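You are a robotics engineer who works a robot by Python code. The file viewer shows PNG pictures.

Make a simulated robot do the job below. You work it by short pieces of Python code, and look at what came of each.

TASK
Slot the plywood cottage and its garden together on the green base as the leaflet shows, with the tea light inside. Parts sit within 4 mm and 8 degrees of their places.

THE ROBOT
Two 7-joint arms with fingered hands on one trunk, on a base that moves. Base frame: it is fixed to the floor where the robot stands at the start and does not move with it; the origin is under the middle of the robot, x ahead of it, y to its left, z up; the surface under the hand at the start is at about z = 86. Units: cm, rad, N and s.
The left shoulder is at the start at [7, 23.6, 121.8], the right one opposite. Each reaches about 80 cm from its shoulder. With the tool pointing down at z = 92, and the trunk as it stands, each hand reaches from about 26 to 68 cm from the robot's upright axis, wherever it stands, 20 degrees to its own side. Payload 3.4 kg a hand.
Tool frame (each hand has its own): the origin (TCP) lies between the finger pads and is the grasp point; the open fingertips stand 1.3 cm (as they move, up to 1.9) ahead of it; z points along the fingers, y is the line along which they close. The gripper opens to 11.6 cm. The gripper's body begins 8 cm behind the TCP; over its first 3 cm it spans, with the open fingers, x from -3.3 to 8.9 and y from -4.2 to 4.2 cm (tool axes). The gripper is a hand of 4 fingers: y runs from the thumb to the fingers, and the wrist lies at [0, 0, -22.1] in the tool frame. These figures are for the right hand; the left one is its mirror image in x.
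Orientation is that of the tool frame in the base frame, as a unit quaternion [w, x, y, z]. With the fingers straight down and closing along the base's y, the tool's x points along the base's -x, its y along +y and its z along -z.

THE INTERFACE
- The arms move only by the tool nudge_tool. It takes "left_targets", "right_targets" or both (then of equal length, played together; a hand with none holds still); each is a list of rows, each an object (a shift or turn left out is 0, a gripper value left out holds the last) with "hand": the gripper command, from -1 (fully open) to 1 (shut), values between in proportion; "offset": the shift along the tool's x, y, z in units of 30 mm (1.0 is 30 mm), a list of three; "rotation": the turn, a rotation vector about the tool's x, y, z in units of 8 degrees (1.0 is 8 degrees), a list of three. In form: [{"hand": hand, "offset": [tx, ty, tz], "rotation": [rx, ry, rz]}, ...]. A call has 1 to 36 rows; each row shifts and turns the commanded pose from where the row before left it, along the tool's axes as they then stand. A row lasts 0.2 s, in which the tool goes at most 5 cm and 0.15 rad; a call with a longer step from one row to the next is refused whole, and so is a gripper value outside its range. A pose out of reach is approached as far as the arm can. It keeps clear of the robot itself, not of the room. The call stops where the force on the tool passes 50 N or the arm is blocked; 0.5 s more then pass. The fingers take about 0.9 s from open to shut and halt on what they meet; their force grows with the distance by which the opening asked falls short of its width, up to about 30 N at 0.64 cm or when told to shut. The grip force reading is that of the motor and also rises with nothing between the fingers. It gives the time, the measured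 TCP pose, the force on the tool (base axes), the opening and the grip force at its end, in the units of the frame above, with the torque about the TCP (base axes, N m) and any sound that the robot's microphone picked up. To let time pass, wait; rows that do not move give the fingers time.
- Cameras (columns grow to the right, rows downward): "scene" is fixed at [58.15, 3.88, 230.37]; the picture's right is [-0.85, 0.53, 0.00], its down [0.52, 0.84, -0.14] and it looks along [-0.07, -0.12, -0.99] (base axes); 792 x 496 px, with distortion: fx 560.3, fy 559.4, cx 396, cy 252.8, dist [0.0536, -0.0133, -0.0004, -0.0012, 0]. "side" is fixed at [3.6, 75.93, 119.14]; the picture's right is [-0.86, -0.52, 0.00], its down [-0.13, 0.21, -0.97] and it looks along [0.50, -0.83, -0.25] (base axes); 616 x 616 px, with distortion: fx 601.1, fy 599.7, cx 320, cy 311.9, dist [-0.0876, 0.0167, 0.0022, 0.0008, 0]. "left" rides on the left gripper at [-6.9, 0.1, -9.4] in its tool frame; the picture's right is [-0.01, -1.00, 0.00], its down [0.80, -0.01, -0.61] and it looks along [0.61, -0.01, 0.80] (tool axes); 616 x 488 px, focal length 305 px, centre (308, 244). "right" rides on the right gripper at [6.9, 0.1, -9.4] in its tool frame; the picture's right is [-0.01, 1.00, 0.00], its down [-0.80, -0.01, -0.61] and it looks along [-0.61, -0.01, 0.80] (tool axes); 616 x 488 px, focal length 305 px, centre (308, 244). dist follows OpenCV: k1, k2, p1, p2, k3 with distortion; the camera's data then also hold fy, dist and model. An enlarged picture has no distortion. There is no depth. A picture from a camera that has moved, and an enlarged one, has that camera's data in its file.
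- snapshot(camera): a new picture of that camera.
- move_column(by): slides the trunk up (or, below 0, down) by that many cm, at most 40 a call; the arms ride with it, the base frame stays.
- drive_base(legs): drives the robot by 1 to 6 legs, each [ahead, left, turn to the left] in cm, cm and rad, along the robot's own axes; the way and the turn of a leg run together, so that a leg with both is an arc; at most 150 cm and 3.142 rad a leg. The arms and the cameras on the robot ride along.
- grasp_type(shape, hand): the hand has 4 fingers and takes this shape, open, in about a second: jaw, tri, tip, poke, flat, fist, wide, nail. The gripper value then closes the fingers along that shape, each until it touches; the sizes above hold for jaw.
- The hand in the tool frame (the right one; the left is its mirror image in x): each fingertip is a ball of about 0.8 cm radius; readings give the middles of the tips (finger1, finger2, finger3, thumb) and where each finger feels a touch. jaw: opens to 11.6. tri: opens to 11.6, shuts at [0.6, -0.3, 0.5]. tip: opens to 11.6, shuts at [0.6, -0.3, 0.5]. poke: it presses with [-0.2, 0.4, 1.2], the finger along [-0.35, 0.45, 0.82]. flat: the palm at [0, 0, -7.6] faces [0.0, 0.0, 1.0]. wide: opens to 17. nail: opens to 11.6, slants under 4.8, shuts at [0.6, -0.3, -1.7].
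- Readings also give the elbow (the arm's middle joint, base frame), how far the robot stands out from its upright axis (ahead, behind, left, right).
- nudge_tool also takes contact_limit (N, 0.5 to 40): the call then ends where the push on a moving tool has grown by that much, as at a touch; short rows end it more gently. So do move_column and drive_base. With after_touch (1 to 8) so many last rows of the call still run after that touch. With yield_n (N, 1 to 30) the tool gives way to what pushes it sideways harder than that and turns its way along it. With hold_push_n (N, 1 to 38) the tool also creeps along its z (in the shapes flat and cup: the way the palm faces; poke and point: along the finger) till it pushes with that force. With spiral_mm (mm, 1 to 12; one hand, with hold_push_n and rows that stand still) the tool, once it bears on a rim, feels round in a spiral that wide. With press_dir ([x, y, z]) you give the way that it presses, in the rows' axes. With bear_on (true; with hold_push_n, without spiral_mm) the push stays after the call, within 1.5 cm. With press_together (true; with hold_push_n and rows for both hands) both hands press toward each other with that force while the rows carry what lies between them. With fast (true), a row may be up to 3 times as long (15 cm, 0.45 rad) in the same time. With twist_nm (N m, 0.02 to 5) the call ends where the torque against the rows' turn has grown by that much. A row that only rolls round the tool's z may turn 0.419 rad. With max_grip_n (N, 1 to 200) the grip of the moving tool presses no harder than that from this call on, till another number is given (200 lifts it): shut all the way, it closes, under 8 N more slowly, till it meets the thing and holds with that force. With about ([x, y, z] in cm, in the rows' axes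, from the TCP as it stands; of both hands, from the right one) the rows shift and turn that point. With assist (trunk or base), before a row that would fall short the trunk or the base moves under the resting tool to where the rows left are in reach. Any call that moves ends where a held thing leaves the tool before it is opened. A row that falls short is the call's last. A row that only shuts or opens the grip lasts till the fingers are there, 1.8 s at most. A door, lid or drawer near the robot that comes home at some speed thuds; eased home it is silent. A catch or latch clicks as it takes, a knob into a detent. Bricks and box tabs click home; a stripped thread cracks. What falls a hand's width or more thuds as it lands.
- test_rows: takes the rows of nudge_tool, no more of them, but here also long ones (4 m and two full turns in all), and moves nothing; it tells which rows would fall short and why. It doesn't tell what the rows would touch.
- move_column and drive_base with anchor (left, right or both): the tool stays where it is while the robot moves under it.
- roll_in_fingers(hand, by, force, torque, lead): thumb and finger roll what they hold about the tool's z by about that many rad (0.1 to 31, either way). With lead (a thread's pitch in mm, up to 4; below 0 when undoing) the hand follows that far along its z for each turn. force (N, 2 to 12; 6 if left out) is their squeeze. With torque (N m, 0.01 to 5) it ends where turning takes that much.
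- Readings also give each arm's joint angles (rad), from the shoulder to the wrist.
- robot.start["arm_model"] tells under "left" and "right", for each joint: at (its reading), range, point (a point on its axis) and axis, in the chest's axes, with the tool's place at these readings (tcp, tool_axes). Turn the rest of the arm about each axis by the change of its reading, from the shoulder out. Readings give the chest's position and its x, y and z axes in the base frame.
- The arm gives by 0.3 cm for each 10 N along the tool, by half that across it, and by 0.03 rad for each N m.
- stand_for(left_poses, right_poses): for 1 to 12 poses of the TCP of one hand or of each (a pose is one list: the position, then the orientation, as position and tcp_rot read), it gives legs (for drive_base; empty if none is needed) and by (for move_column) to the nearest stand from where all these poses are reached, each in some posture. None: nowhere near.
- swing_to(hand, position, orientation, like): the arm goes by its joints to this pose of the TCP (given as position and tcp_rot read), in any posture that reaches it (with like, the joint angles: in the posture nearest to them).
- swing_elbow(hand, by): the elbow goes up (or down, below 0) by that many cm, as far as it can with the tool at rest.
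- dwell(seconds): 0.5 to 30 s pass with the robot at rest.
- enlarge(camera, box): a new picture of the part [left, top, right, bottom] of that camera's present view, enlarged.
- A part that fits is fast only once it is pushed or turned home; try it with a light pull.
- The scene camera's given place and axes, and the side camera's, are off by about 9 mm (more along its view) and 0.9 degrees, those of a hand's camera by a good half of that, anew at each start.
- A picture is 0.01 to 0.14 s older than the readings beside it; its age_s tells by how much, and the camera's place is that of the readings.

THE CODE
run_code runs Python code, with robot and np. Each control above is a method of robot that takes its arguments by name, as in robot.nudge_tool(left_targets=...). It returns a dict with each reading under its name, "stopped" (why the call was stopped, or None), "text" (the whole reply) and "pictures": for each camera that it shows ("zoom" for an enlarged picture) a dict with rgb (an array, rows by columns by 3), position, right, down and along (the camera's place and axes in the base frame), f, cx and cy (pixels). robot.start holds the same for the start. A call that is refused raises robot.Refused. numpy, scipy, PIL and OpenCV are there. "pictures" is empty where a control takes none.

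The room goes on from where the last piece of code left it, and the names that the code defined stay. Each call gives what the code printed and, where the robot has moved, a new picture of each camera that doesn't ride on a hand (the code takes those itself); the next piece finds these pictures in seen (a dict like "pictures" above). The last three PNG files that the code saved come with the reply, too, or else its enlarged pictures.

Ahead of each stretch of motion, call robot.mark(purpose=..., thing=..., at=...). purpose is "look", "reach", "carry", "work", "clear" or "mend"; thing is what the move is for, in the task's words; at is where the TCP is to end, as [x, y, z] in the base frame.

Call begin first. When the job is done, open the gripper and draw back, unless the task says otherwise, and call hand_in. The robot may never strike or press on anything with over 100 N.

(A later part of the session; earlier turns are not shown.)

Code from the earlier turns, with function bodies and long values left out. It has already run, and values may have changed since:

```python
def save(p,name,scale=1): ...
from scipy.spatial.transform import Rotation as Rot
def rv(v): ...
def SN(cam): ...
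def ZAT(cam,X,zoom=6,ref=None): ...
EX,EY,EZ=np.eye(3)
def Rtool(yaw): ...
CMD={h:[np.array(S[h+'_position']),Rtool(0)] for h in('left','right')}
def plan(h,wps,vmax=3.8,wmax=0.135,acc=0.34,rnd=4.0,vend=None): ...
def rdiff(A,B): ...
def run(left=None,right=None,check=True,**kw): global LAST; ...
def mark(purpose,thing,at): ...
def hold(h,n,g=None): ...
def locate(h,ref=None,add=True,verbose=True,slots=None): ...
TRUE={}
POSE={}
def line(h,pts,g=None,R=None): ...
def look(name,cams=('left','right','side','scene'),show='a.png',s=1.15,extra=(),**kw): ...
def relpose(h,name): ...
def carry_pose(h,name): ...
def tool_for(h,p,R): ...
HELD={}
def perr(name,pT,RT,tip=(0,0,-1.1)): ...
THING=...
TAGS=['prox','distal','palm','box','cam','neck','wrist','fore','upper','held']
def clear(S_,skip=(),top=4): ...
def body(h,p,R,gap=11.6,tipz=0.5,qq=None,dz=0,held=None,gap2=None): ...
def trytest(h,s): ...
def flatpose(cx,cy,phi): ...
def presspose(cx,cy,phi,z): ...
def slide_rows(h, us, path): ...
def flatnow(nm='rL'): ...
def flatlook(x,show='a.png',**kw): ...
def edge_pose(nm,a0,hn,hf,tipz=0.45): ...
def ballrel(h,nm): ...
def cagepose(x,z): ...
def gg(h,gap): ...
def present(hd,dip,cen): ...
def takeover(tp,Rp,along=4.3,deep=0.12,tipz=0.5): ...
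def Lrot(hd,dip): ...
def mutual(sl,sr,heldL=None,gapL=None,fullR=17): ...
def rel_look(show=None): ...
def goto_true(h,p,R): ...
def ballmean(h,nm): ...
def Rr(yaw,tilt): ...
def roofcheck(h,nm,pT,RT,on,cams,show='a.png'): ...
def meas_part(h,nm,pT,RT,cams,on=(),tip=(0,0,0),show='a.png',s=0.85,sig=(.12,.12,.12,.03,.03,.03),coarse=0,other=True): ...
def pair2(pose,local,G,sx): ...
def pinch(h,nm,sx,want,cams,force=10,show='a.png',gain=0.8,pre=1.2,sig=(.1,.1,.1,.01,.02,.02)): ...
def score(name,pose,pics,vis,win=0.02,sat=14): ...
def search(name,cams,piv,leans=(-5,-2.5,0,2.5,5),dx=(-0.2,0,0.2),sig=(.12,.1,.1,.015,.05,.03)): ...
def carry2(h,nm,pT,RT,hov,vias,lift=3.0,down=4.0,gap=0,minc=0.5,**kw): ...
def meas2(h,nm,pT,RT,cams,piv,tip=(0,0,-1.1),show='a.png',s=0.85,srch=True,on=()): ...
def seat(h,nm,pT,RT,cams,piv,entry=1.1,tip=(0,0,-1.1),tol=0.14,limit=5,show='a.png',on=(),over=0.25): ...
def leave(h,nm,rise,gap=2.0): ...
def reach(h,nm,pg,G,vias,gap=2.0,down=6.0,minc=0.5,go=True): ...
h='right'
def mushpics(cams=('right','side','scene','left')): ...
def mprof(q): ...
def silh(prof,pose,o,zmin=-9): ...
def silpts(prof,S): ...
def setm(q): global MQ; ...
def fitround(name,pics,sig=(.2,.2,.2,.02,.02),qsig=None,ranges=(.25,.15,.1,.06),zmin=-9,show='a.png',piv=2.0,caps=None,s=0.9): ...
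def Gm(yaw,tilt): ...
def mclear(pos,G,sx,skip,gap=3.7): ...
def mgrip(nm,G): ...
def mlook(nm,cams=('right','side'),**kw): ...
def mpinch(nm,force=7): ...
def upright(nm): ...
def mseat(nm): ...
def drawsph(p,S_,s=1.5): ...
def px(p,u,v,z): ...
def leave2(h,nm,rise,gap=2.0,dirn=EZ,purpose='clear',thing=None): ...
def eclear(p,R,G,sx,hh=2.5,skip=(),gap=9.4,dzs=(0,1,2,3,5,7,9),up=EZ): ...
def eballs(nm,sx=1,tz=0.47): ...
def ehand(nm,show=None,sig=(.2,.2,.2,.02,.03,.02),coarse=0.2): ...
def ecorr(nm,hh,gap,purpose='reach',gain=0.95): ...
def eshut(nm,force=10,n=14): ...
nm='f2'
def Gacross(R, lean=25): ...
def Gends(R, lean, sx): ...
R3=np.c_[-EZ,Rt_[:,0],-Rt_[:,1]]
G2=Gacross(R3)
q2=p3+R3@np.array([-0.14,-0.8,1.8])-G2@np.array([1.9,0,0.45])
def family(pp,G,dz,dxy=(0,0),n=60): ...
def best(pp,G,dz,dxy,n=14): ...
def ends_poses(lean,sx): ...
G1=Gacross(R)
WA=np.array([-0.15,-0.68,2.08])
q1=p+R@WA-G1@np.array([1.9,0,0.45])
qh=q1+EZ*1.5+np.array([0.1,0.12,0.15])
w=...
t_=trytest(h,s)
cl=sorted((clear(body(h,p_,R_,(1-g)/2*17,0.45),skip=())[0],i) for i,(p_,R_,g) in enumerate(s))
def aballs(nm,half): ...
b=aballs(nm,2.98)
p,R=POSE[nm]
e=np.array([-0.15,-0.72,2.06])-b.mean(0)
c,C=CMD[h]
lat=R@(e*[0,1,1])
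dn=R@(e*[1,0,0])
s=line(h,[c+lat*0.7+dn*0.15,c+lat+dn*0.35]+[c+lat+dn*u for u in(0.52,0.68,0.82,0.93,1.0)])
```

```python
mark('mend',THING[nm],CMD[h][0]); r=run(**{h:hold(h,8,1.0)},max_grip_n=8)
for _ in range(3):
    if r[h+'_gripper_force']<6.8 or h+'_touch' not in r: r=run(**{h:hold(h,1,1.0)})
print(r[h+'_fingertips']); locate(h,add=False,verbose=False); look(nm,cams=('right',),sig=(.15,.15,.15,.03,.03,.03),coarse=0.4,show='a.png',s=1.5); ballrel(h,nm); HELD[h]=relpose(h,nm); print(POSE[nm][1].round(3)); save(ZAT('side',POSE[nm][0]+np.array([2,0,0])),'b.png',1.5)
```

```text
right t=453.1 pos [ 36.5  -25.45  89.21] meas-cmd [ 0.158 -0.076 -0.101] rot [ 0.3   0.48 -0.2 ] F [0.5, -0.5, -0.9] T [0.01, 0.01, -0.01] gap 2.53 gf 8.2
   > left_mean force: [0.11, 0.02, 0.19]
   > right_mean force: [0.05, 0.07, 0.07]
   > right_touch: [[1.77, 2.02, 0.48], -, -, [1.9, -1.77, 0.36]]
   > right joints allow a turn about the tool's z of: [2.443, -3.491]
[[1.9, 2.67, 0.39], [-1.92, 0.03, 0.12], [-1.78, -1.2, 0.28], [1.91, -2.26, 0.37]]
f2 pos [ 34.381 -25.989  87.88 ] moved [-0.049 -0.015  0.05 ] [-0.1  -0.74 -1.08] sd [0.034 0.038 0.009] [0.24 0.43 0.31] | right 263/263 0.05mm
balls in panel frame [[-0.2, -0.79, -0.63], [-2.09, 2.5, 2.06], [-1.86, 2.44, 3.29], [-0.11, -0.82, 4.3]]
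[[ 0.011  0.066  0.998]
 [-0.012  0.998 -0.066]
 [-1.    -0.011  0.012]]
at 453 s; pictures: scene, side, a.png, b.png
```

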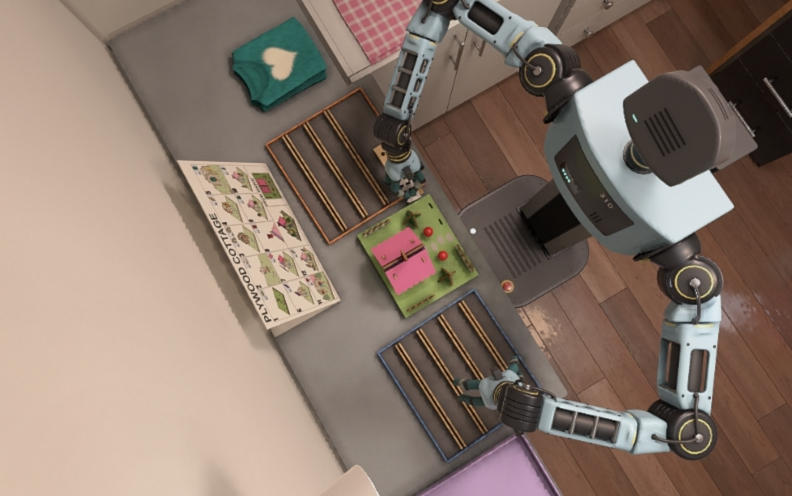

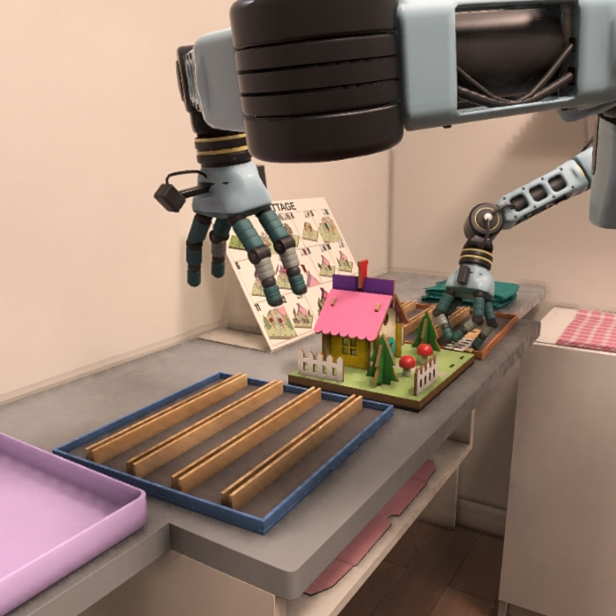

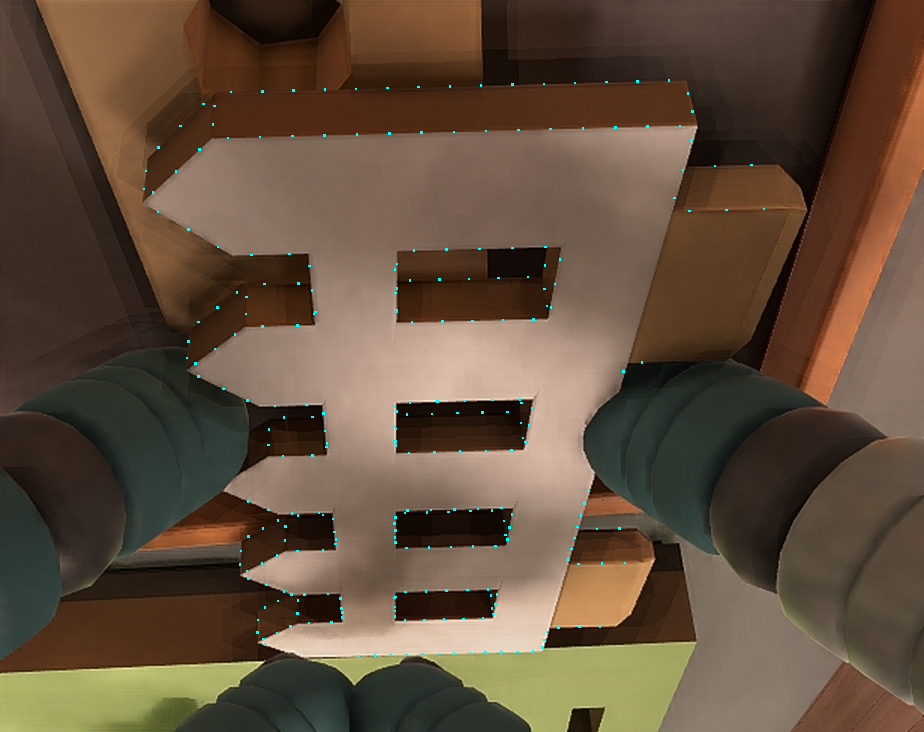

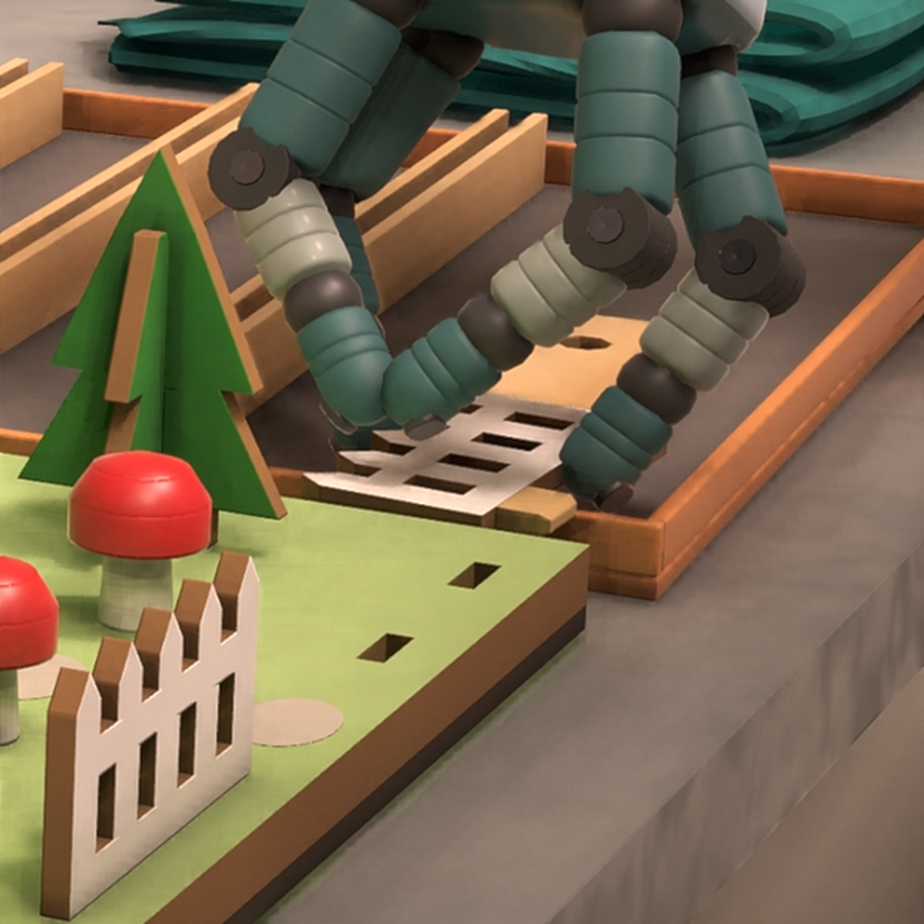

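```python
p3=np.array([35.1,-31.5,87.9]); tp,TT=tool_for(h,p3+EZ*0.75,R3); c,C=CMD[h]
w=[(c+EZ*1.8,C,None),(np.array([36.3,-29.5,91.6]),None,None),(tp+EZ*1.0,TT,None),(tp,TT,None)]
s=plan(h,w,rnd=0.9,wmax=0.11,acc=0.25); t_=trytest(h,s); print(t_[:200])
for i,(p_,R_,g) in enumerate(s): print(i,p_.round(1),clear(body(h,p_,R_,3.4,0.42,held=nm,gap2=0),skip=(nm,),top=2))
if 'every row' in t_:
    mark('mend',THING[nm],tp); r=run(**{h:s}); old=HELD[h]
    locate(h,add=False); carry_pose(h,nm); look(nm,cams=('right','side'),sig=(.15,.15,.15,.03,.03,.03),coarse=0.3,show='a.png',s=1.1); HELD[h]=relpose(h,nm); print('in-hand change',rdiff(HELD[h][1],old[1]).round(2)); ballrel(h,nm); perr(nm,p3,R3,tip=(0,0,0))
```

```text
every row is in reach
right fingertips at the last pose, as now bent (base frame): [[34.3, -31.0, 88.6], [37.7, -33.6, 90.5], [37.8, -34.8, 90.4], [34.5, -35.9, 88.5]]
0 [ 36.3 -25.4  89.8] [(0.3, 'mush', 'distal'), (0.71, 'base', 'held')]
1 [ 36.3 -25.6  90.9] [(1.28, 'mush', 'distal'), (1.7, 'rimRf', 'distal')]
2 [ 36.3 -25.8  91.1] [(1.4, 'mush', 'distal'), (1.8, 'rimRf', 'distal')]
3 [ 36.3 -26.3  91.2] [(1.51, 'mush', 'distal'), (1.86, 'rimRf', 'distal')]
4 [ 36.3 -26.9  91.3] [(1.58, 'mush', 'distal'), (1.88, 'rimRf', 'distal')]
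5 [ 36.3 -27.4  91.4] [(1.64, 'mush', 'distal'), (1.92, 'rimRf', 'distal')]
6 [ 36.3 -28.   91.4] [(1.71, 'mush', 'distal'), (1.98, 'rimRf', 'distal')]
7 [ 36.3 -28.6  91.5] [(1.77, 'mush', 'distal'), (2.05, 'rimRf', 'distal')]
8 [ 36.3 -29.2  91.5] [(1.81, 'mush', 'distal'), (2.09, 'rimRf', 'distal')]
9 [ 36.3 -29.8  91.5] [(1.79, 'mush', 'distal'), (2.1, 'rimRf', 'distal')]
10 [ 36.2 -30.4  91.5] [(1.72, 'mush', 'distal'), (2.06, 'rimRf', 'distal')]
11 [ 36.2 -31.   91.4] [(1.62, 'mush', 'distal'), (2.01, 'rimRf', 'distal')]
12 [ 36.1 -31.6  91.3] [(1.53, 'mush', 'distal'), (1.97, 'rimRf', 'distal')]
13 [ 36.  -32.1  91.2] [(1.48, 'mush', 'distal'), (1.96, 'rimRf', 'distal')]
14 [ 36.  -32.6  91.1] [(1.48, 'mush', 'distal'), (1.96, 'rimRf', 'distal')]
15 [ 36.  -33.   91.1] [(1.51, 'mush', 'distal'), (1.97, 'rimRf', 'distal')]
16 [ 35.9 -33.3  91. ] [(1.52, 'mush', 'distal'), (1.97, 'rimRf', 'distal')]
17 [ 35.9 -33.4  90.9] [(1.49, 'mush', 'distal'), (1.86, 'rimRf', 'distal')]
18 [ 35.9 -33.5  90.3] [(1.01, 'mush', 'distal'), (1.39, 'rimRf', 'distal')]
19 [ 35.9 -33.5  90. ] [(0.83, 'mush', 'distal'), (1.2, 'rimRf', 'held')]
right t=457.5 pos [ 35.92 -33.48  89.72] meas-cmd [ 0.011  0.061 -0.269] rot [0.07 0.53 0.01] F [-0.3, 0.3, 0.5] T [0.02, -0.02, 0.01] gap 2.49 gf 8.0
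   > right_touch: [[1.94, 2.02, 0.39], -, -, [1.9, -1.81, 0.4]]
   > right joints allow a turn about the tool's z of: [0.175, -5.76]
right located with [] cost 0.0 tcp [ 35.921 -33.442  89.8  ] vs est [0. 0. 0.] vs cmd [ 0.011  0.099 -0.189] [0.16 0.49 0.03]
f2 pos [ 35.178 -31.384  88.377] moved [ 0.103  0.083 -0.01 ] [-0.09  0.29 -0.75] sd [0.014 0.016 0.011] [0.26 0.35 0.17] | right 257/263 0.09mm side 124/191 0.16mm
in-hand change [-0.29  0.76  0.06]
balls in panel frame [[-0.28, -0.87, -0.62], [-2.23, 2.4, 1.95], [-2.0, 2.33, 3.29], [-0.21, -0.91, 4.31]]
f2 error (normal, along, up) [-0.477  0.083 -0.113] deg (roll, lean, yaw) [-0.12  0.46 -1.24]
at 458 s; pictures: scene, side, a.png
```

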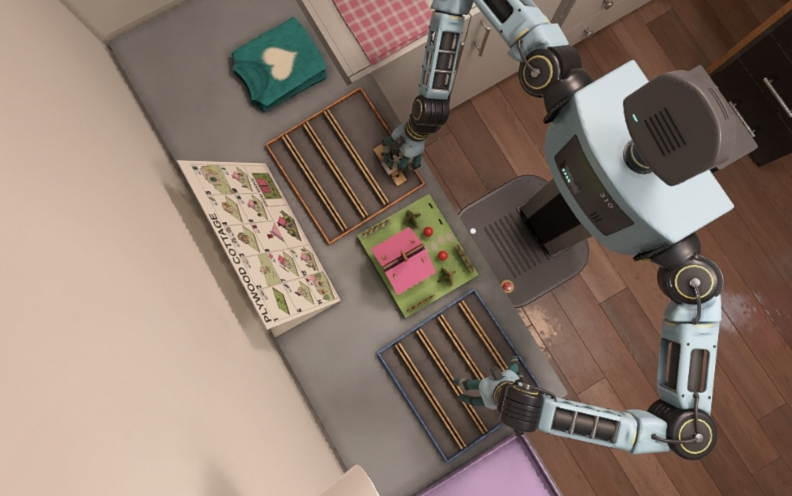

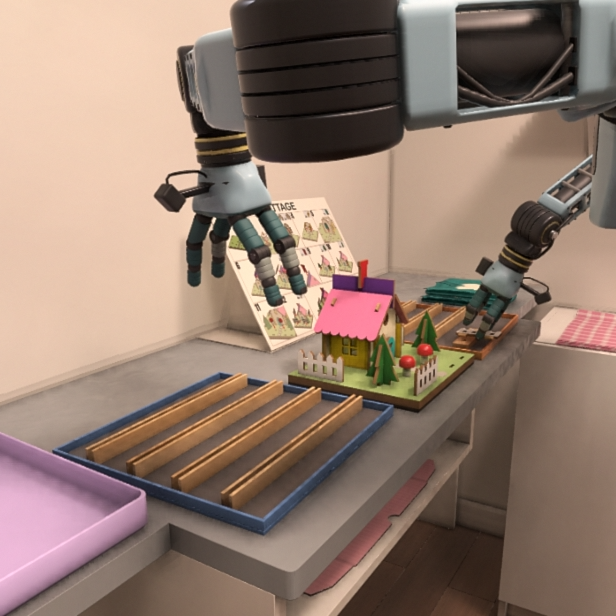

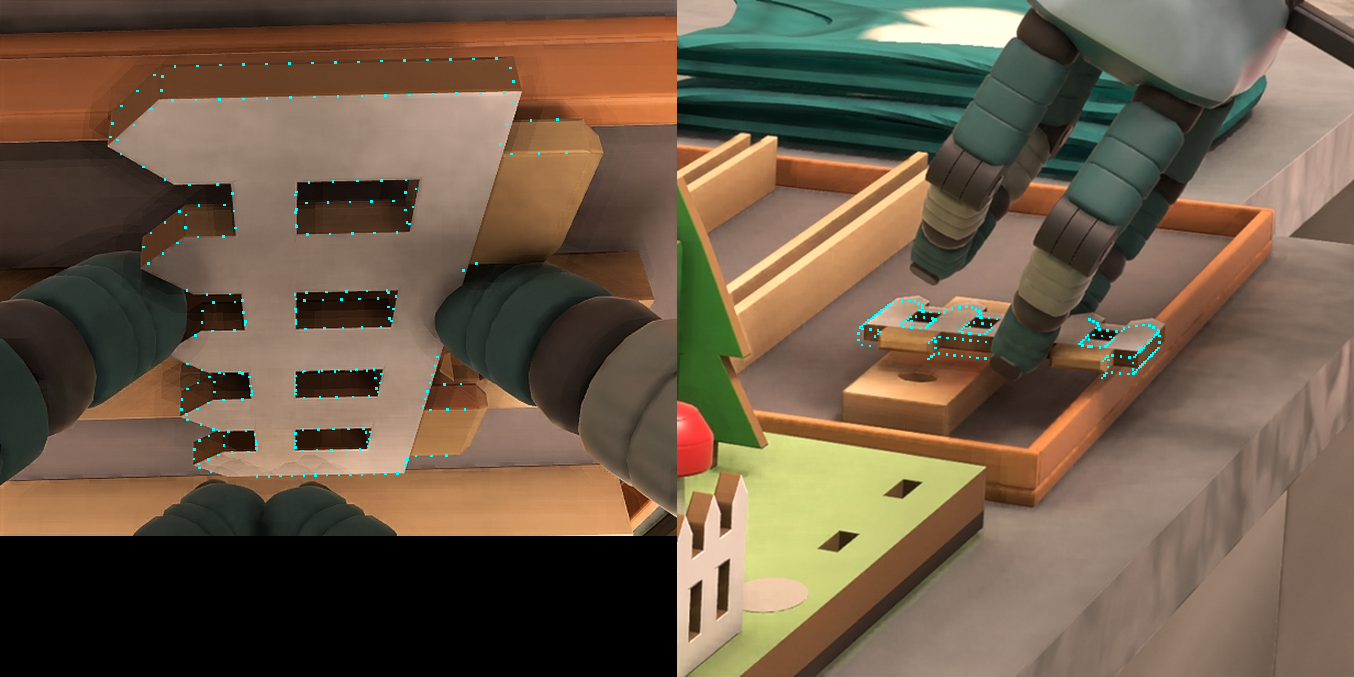

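```python
HELD[h]=old; carry_pose(h,nm); look(nm,cams=('right',),sig=(.15,.15,.15,.03,.03,.03),coarse=0.2,show=None); HELD[h]=relpose(h,nm); ballrel(h,nm); ph=POSE[nm]
look(nm,cams=('side',),sig=(.2,.1,.1,.005,.005,.005),coarse=0.4,show='c.png',s=1.3); pw=POSE[nm]; print('hand cam',ph[0],'side',pw[0],pw[1].round(3))
drop=pw[0][2]-87.93; print('drop',drop); c,C=CMD[h]
if 0.2<drop<1.0:
    n=int(np.ceil((drop+0.08)/0.17)); s=line(h,[c-EZ*(drop+0.08)*(i+1)/n for i in range(n)]); mark('mend',THING[nm],s[-1][0]); r=run(**{h:s},contact_limit=1.5)
    locate(h,add=False); carry_pose(h,nm); look(nm,cams=('right',),sig=(.15,.15,.15,.03,.03,.03),coarse=0.2,show=None); ballrel(h,nm); HELD[h]=relpose(h,nm)
    look(nm,cams=('side',),sig=(.2,.1,.1,.005,.01,.01),coarse=0.4,show='a.png',s=1.5); print(POSE[nm][1].round(3))
```

```text
f2 pos [ 35.084 -31.388  88.457] moved [ 0.024 -0.014 -0.01 ] [ 0.    0.33 -1.25] sd [0.033 0.038 0.009] [0.23 0.41 0.29] | right 262/262 0.05mm
balls in panel frame [[-0.2, -0.78, -0.62], [-2.18, 2.48, 1.94], [-1.94, 2.42, 3.29], [-0.13, -0.81, 4.31]]
f2 pos [ 35.035 -31.408  88.563] moved [-0.105 -0.053  0.017] [ 0.02 -0.04  0.09] sd [0.027 0.026 0.095] [0.25 0.24 0.16] | side 183/187 0.08mm
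hand cam [ 35.084 -31.388  88.457] side [ 35.035 -31.408  88.563] [[-0.029  0.999  0.039]
 [ 0.007  0.04  -0.999]
 [-1.    -0.029 -0.008]]
drop 0.6327684519375509
right t=459.3 pos [ 35.95 -33.71  89.05] meas-cmd [ 0.041 -0.169 -0.226] rot [0.07 0.53 0.01] F [0.0, -0.4, 0.3] T [0.02, 0.01, -0.03] gap 2.49 gf 8.0
STOPPED: stopped in row 5 (right hand): the force on the tool changed by as much as was asked; the commanded pose now lies on the row's line, as far along as the tool got
   > right_touch: [[1.91, 1.98, 0.46], -, -, [1.96, -1.8, 0.43]]
   > right joints allow a turn about the tool's z of: [0.175, -5.76]
   > stopped in row 5 (right hand): the force on the tool changed by as much as was asked; the commanded pose now lies on the row's line, as far along as the tool got
right located with [] cost 0.0 tcp [ 35.899 -33.607  89.166] vs est [0. 0. 0.] vs cmd [-0.011 -0.066 -0.111] [0.16 0.54 0.03]
f2 pos [ 35.061 -31.554  87.848] moved [-0.025 -0.001  0.001] [ 0.02 -0.08  1.08] sd [0.032 0.038 0.01 ] [0.24 0.42 0.29] | right 264/264 0.05mm
balls in panel frame [[-0.19, -0.78, -0.62], [-2.1, 2.52, 1.94], [-1.87, 2.45, 3.29], [-0.12, -0.81, 4.31]]
f2 pos [ 35.11  -31.54   87.882] moved [-0.039  0.05  -0.013] [-0.01 -0.18  0.21] sd [0.028 0.026 0.094] [0.25 0.33 0.18] | side 189/192 0.07mm
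[[-0.009  0.999  0.04 ]
 [ 0.004  0.04  -0.999]
 [-1.    -0.009 -0.004]]
at 459 s; pictures: scene, side, c.png, a.png
```

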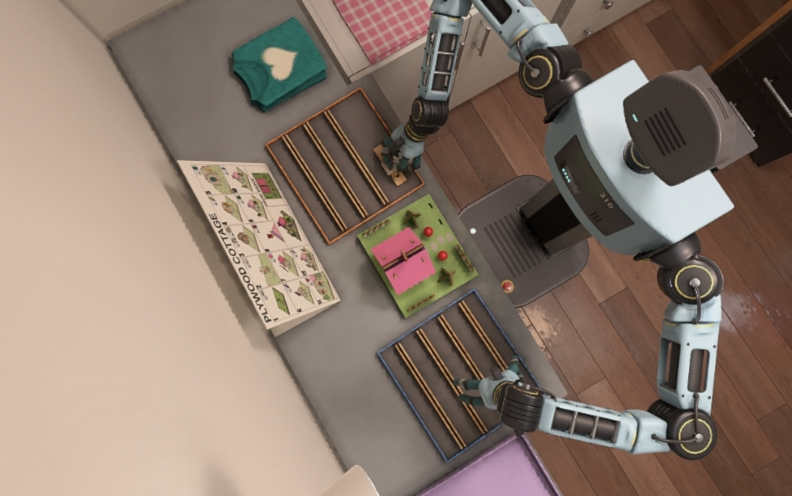

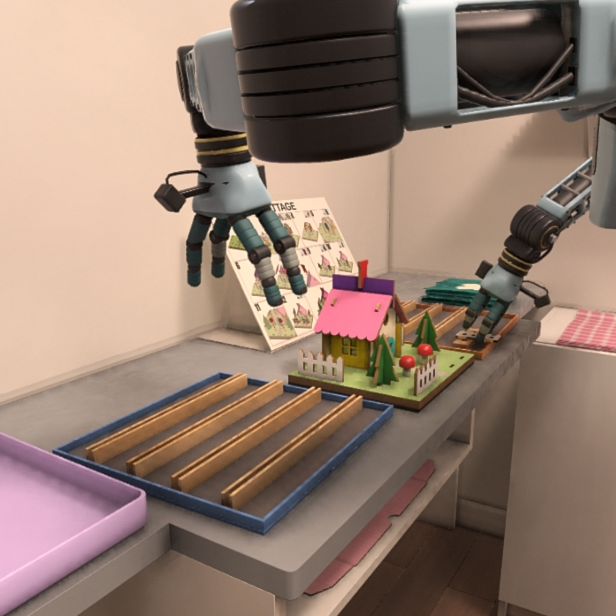

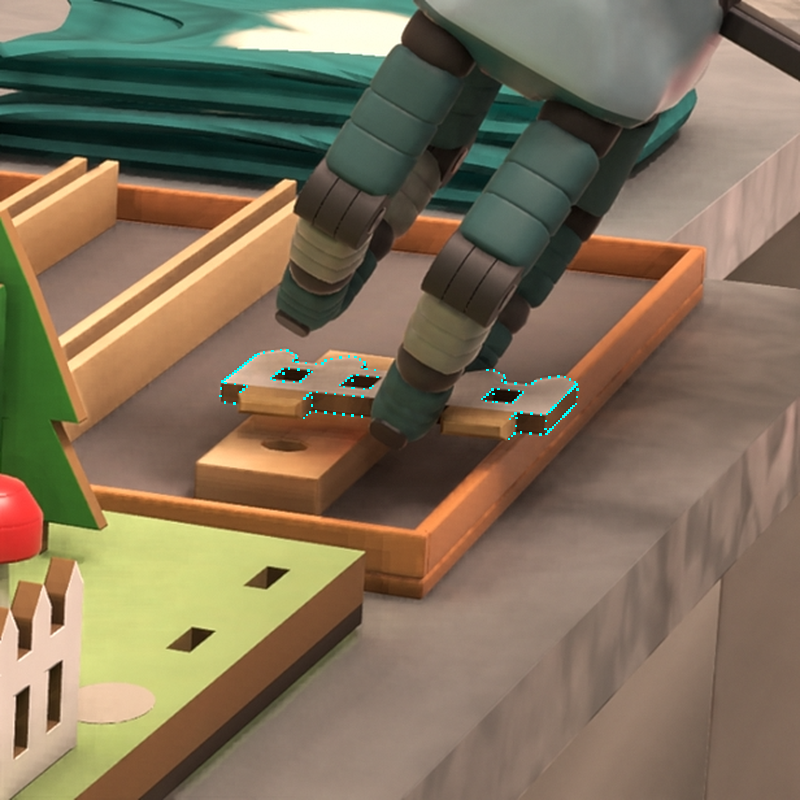

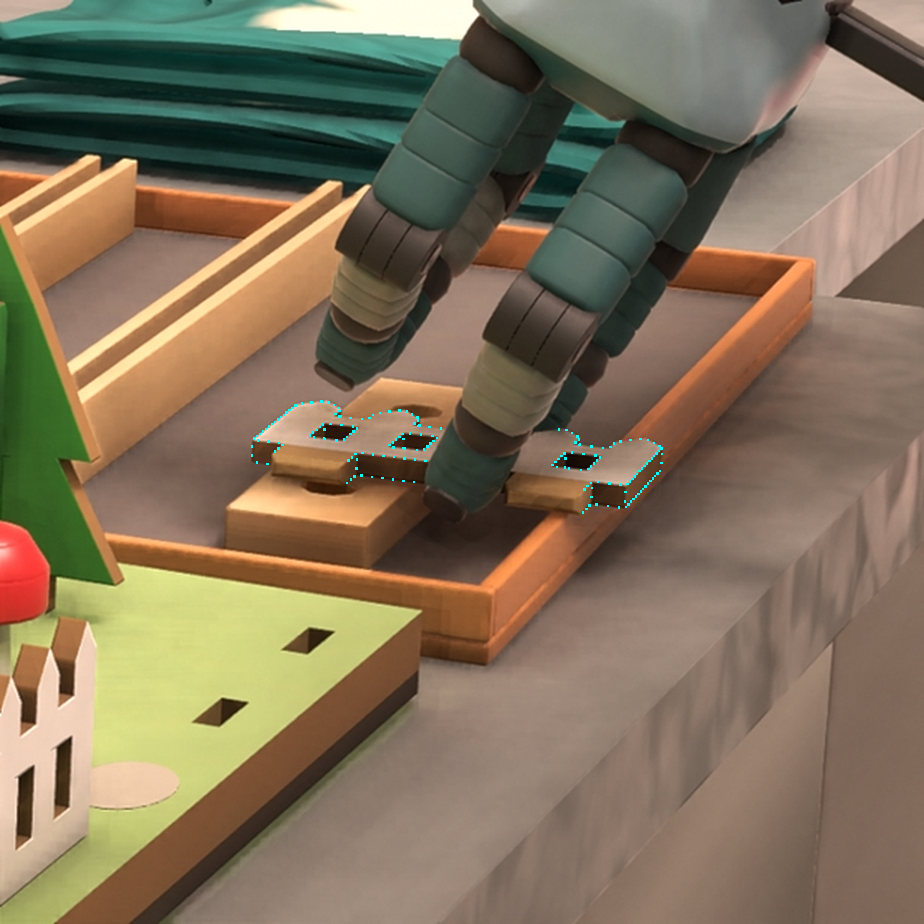

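```python
r=leave2(h,nm,2.6,gap=5.4,purpose='mend')
locate(h,add=False); look(nm,cams=('right',),sig=(.15,.15,.15,.03,.03,.03),coarse=0.2,show=None); print(POSE[nm][1].round(3))
look(nm,cams=('side','scene'),sig=(.1,.1,.1,.01,.01,.01),coarse=0.2,show='a.png',s=1.1); print(POSE[nm][1].round(3))
p3,R3=POSE[nm]
for lean in(70,72,74):
    q3,G3,q4,G4,RT2=ends_poses(lean,-1); print(lean,q3.round(1),clear(body(h,q3,G3,9.5,0.5),skip=(nm,),top=6))
    for dz in(0,4,8):
        dn=-EZ*dz; seq=[(q3+EZ*5,G3,0),(q3,G3,0),(q3+EZ*6+dn,G3,0),(q4+EZ*5+dn,G4,0),(q4+dn,G4,0)]; print('  ',dz,trytest(h,seq).split('\n')[0][:260])
```

```text
right t=460.6 pos [ 35.95 -33.7   89.05] meas-cmd [ 0.051 -0.093 -0.11 ] rot [0.07 0.53 0.01] F [0.9, 0.8, -0.6] T [-0.01, 0.02, 0.01] gap 5.42 gf 0.0
   > left_mean force: [-0.22, 0.23, -0.05]
   > right_mean force: [-0.12, -0.33, -0.09]
   > right joints allow a turn about the tool's z of: [0.175, -5.76]
tip gaps [5.58 5.2 ] 
right t=461.8 pos [ 35.96 -33.69  91.75] meas-cmd [ 0.061 -0.083 -0.01 ] rot [0.07 0.53 0.01] F [0.8, 0.0, 0.2] T [-0.07, 0.01, 0.0] gap 5.42 gf 0.2
   > right joints allow a turn about the tool's z of: [0.349, -5.76]
right located with [] cost 0.0 tcp [ 35.948 -33.656  91.731] vs est [0. 0. 0.] vs cmd [ 0.05  -0.049 -0.029] [0.15 0.54 0.05]
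f2 pos [ 35.117 -31.617  87.848] moved [0.031 0.004 0.078] [-0.03 -0.12 -0.25] sd [0.042 0.035 0.009] [0.24 0.51 0.35] | right 301/303 0.05mm
[[-0.013  0.999  0.04 ]
 [ 0.002  0.04  -0.999]
 [-1.    -0.013 -0.002]]
f2 pos [ 35.139 -31.54   87.854] moved [-0.011  0.024 -0.076] [ 0.05 -0.19  0.23] sd [0.012 0.011 0.023] [0.3  0.33 0.21] | side 241/247 0.08mm scene 146/181 0.16mm
[[-0.009  0.999  0.039]
 [-0.001  0.039 -0.999]
 [-1.    -0.009  0.001]]
70 [ 35.2 -33.9  89.8] [(0.43, 'trayR', 'distal'), (0.92, 'railR2', 'prox'), (0.99, 'table', 'distal'), (1.24, 'rimRf', 'box'), (1.28, 'mush', 'distal'), (7.23, 'railR1', 'prox')]
   0 right hand would fall short: row 4 (row 4: joint 4, 7 at its end (1 is at the shoulder); short by 1.3 cm and 0.157 rad; another posture of the arm reaches the last pose; with assist the robot looks for a place from which the rows are in reach)
   4 every row is in reach
   8 every row is in reach
72 [ 35.3 -33.9  89.8] [(0.43, 'trayR', 'distal'), (0.85, 'railR2', 'prox'), (0.95, 'rimRf', 'box'), (0.99, 'table', 'distal'), (1.18, 'mush', 'prox'), (7.21, 'railR1', 'prox')]
   0 right hand would fall short: row 4 (row 4: joint 4, 7 at its end (1 is at the shoulder); short by 0.5 cm and 0.052 rad; another posture of the arm reaches the last pose; with assist the robot looks for a place from which the rows are in reach)
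   4 every row is in reach
   8 every row is in reach
74 [ 35.3 -34.   89.8] [(0.43, 'trayR', 'distal'), (0.69, 'rimRf', 'box'), (0.79, 'railR2', 'prox'), (0.99, 'table', 'distal'), (1.0, 'mush', 'prox'), (7.2, 'railR1', 'prox')]
   0 every row is in reach
   4 every row is in reach
   8 every row is in reach
at 462 s; pictures: scene, side, a.png
```

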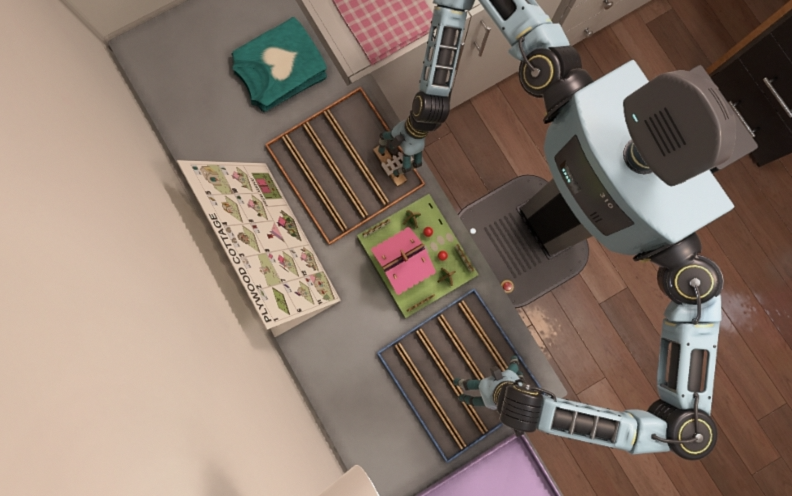

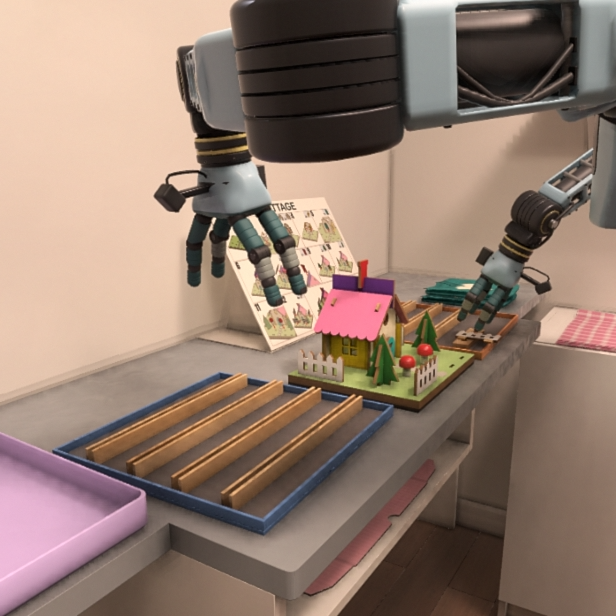

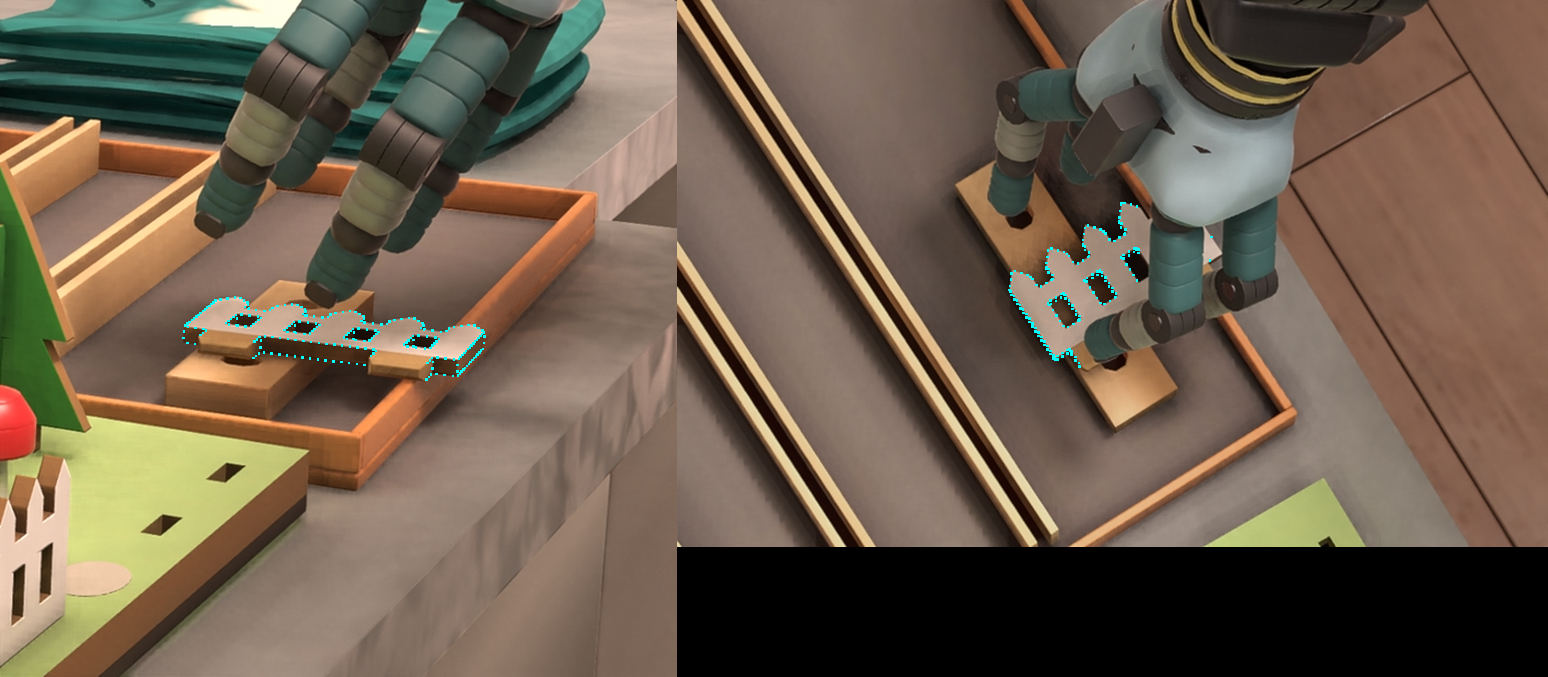

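```python
pz=SN('scene'); pz2=ZAT('scene',np.array([52,-66,88.]),zoom=3)
print('cloth corners',[px(pz,u,v,88.5).round(1) for u,v in((262,112),(327,78),(295,17),(232,52))])
q3,G3,q4,G4,RT2=ends_poses(72,-1); qh=q3+EZ*1.9+np.array([0.05,0.1,0.1]); c,C=CMD[h]
w=[(np.array([35.6,-34.2,94.5]),None,gg(h,8.5)),(qh+EZ*1.8,G3,gg(h,9.5)),(qh+EZ*0.2,G3,None),(qh,G3,gg(h,9.5))]
s=plan(h,w,rnd=1.2); t_=trytest(h,s); print(t_[:200])
cl=sorted((clear(body(h,p_,R_,(1-g)/2*17,0.5),skip=())[0],i) for i,(p_,R_,g) in enumerate(s)); print(len(s),cl[:8])
if 'every row' in t_ and cl[0][0][0]>0.6:
    mark('mend',THING[nm],qh); r=run(**{h:s})
    locate(h,add=False); look(nm,cams=('right',),sig=(.15,.15,.15,.01,.01,.01),coarse=0.3,show='a.png',s=1.5); ballrel(h,nm); print(eballs(nm,-1,0.5).round(2)); save(ZAT('side',POSE[nm][0]+np.array([0,-6,2]),zoom=4),'b.png',1.5)
```

```text
cloth corners [array([ 59.5, -63.6,  88.5]), array([ 39.7, -63.1,  88.5]), array([ 38.6, -83. ,  88.5]), array([ 58.3, -82.7,  88.5])]
every row is in reach
right fingertips at the last pose, as now bent (base frame): [[38.9, -32.6, 93.4], [38.7, -33.8, 89.8], [31.9, -34.0, 89.9], [31.9, -32.9, 93.5]]
21 [((1.49, 'f2', 'distal'), 20), ((1.79, 'f2', 'distal'), 19), ((1.94, 'f2', 'distal'), 0), ((2.03, 'f2', 'distal'), 2), ((2.05, 'f2', 'distal'), 1), ((2.06, 'f2', 'distal'), 3), ((2.18, 'f2', 'distal'), 4), ((2.37, 'f2', 'distal'), 13)]
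right t=466.6 pos [ 35.53 -33.72  91.88] meas-cmd [0.229 0.104 0.062] rot [0.17 0.39 0.1 ] F [0.5, 0.1, -0.2] T [0.01, 0.03, -0.02] gap 9.68 gf 0.1
   > right joints allow a turn about the tool's z of: [0.698, -5.585]
right located with [] cost 0.0 tcp [ 35.494 -33.728  91.909] vs est [0. 0. 0.] vs cmd [0.193 0.096 0.09 ] [0.24 0.29 0.02]
f2 pos [ 35.244 -31.538  87.913] moved [-0.057  0.108  0.001] [-0.13  0.13  0.05] sd [0.029 0.007 0.018] [0.21 0.45 0.39] | right 328/332 0.05mm
balls in panel frame [[-5.58, 5.64, 1.09], [-1.95, 5.61, 2.39], [-2.11, -5.46, 2.23], [-5.68, -5.39, 1.17]]
[[-2.01  4.81  2.31]
 [-2.06 -4.59  2.29]]
at 467 s; pictures: scene, side, a.png, b.png
```

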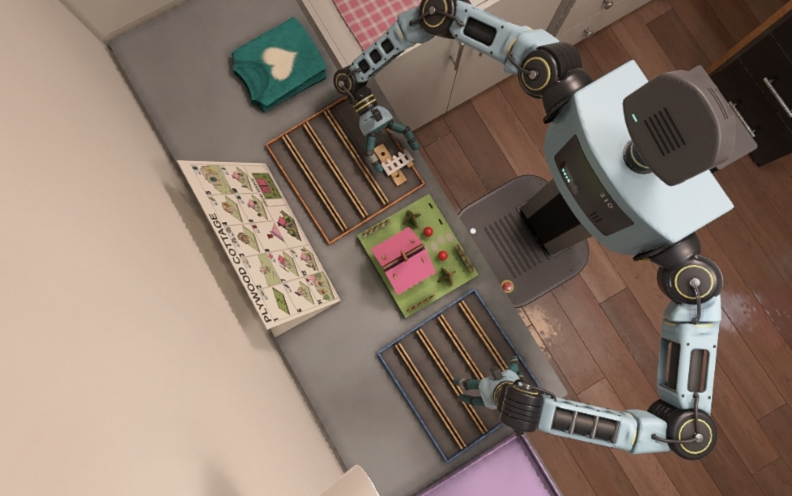

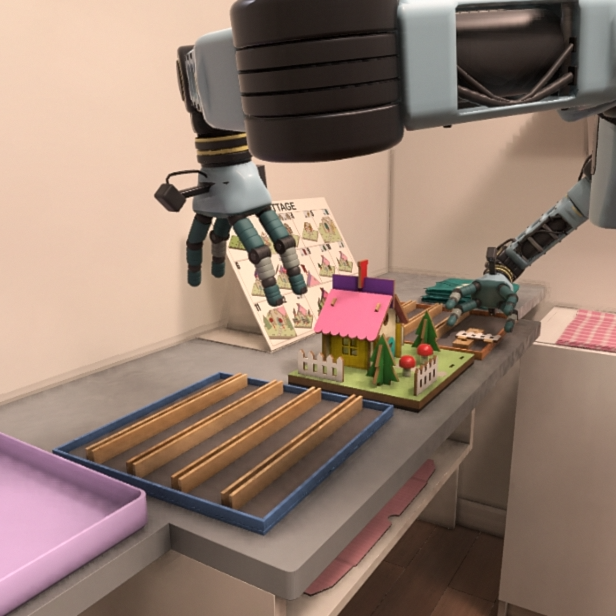

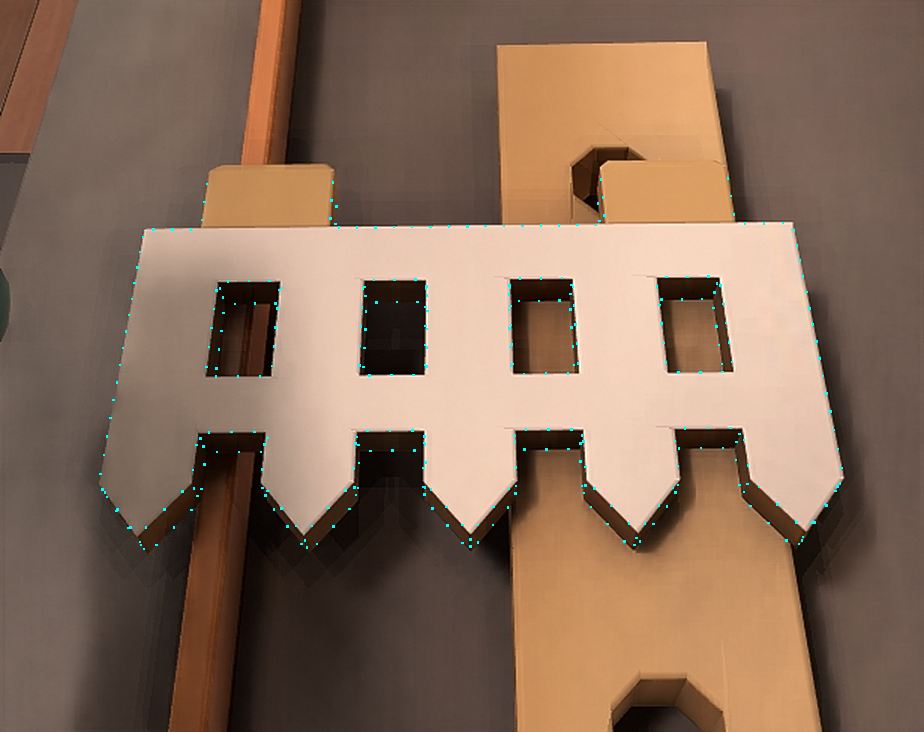

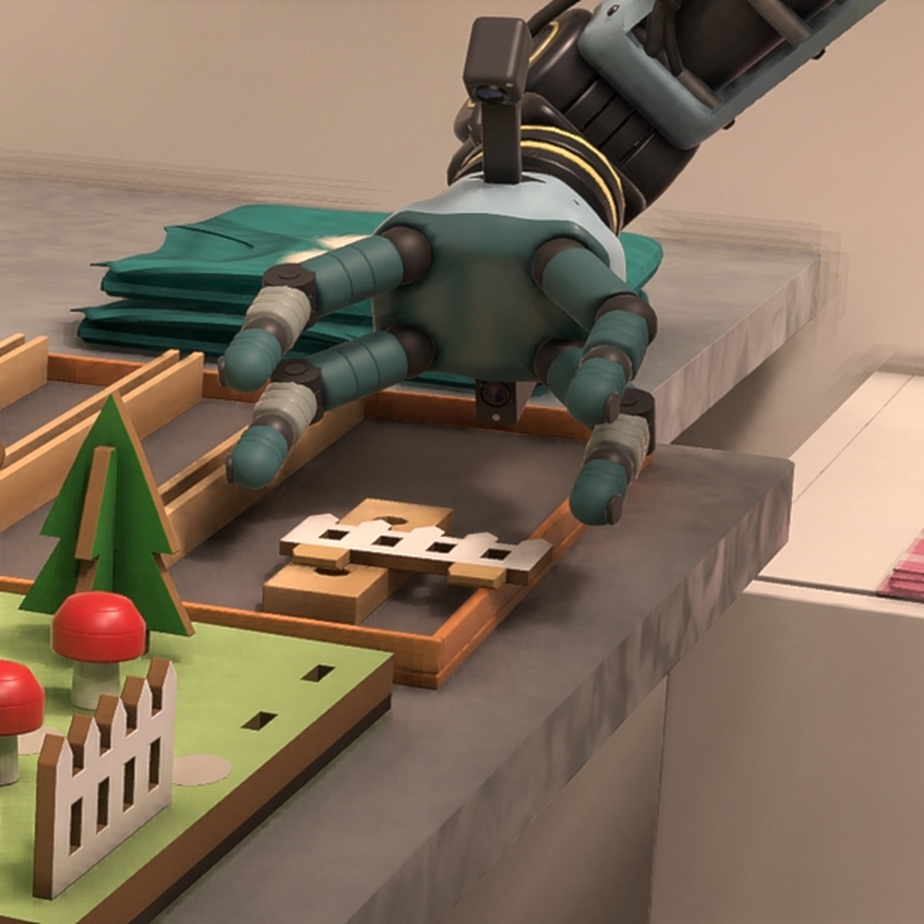

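```python
b=eballs(nm,-1,0.5); p,R=POSE[nm]; e=np.array([-0.02,0,2.45])-b.mean(0); c,C=CMD[h]
lat=R@(e*[0,1,1]); dn=R@(e*[1,0,0]); s=line(h,[c+lat*0.6+dn*0.15,c+lat+dn*0.35]+[c+lat+dn*u for u in(0.55,0.72,0.86,0.95,1.0)],g=gg(h,9.1))
mark('mend',THING[nm],s[-1][0]); r=run(**{h:s},contact_limit=2.5)
locate(h,add=False); look(nm,cams=('right',),sig=(.15,.15,.15,.01,.01,.01),coarse=0.3,show='a.png',s=1.5); ballrel(h,nm); print(eballs(nm,-1,0.5).round(2)); save(ZAT('side',POSE[nm][0]+np.array([0,-3,1]),zoom=6),'b.png',1.5)
```

```text
right t=468.4 pos [ 35.22 -34.01  89.73] meas-cmd [ 0.044 -0.035 -0.071] rot [0.17 0.39 0.1 ] F [-0.4, 0.4, 0.2] T [-0.01, -0.01, -0.02] gap 9.02 gf 0.0
   > right joints allow a turn about the tool's z of: [0.698, -5.585]
right located with ['fRo', 'fRi'] cost 0.4 tcp [ 35.226 -33.983  89.761] vs est [-0.017 -0.025  0.005] vs cmd [ 0.05  -0.008 -0.041] [ 0.2   0.38 -0.04]
f2 pos [ 35.154 -31.525  87.859] moved [ 0.057 -0.09  -0.017] [ 0.04  0.09 -0.05] sd [0.026 0.008 0.02 ] [0.23 0.42 0.36] | right 322/326 0.06mm
balls in panel frame [[-3.56, 5.36, 1.33], [0.07, 5.33, 2.57], [0.03, -5.52, 2.59], [-3.63, -5.34, 1.44]]
[[ 0.08  4.64  2.58]
 [ 0.02 -4.76  2.56]]
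at 468 s; pictures: scene, side, a.png, b.png
```

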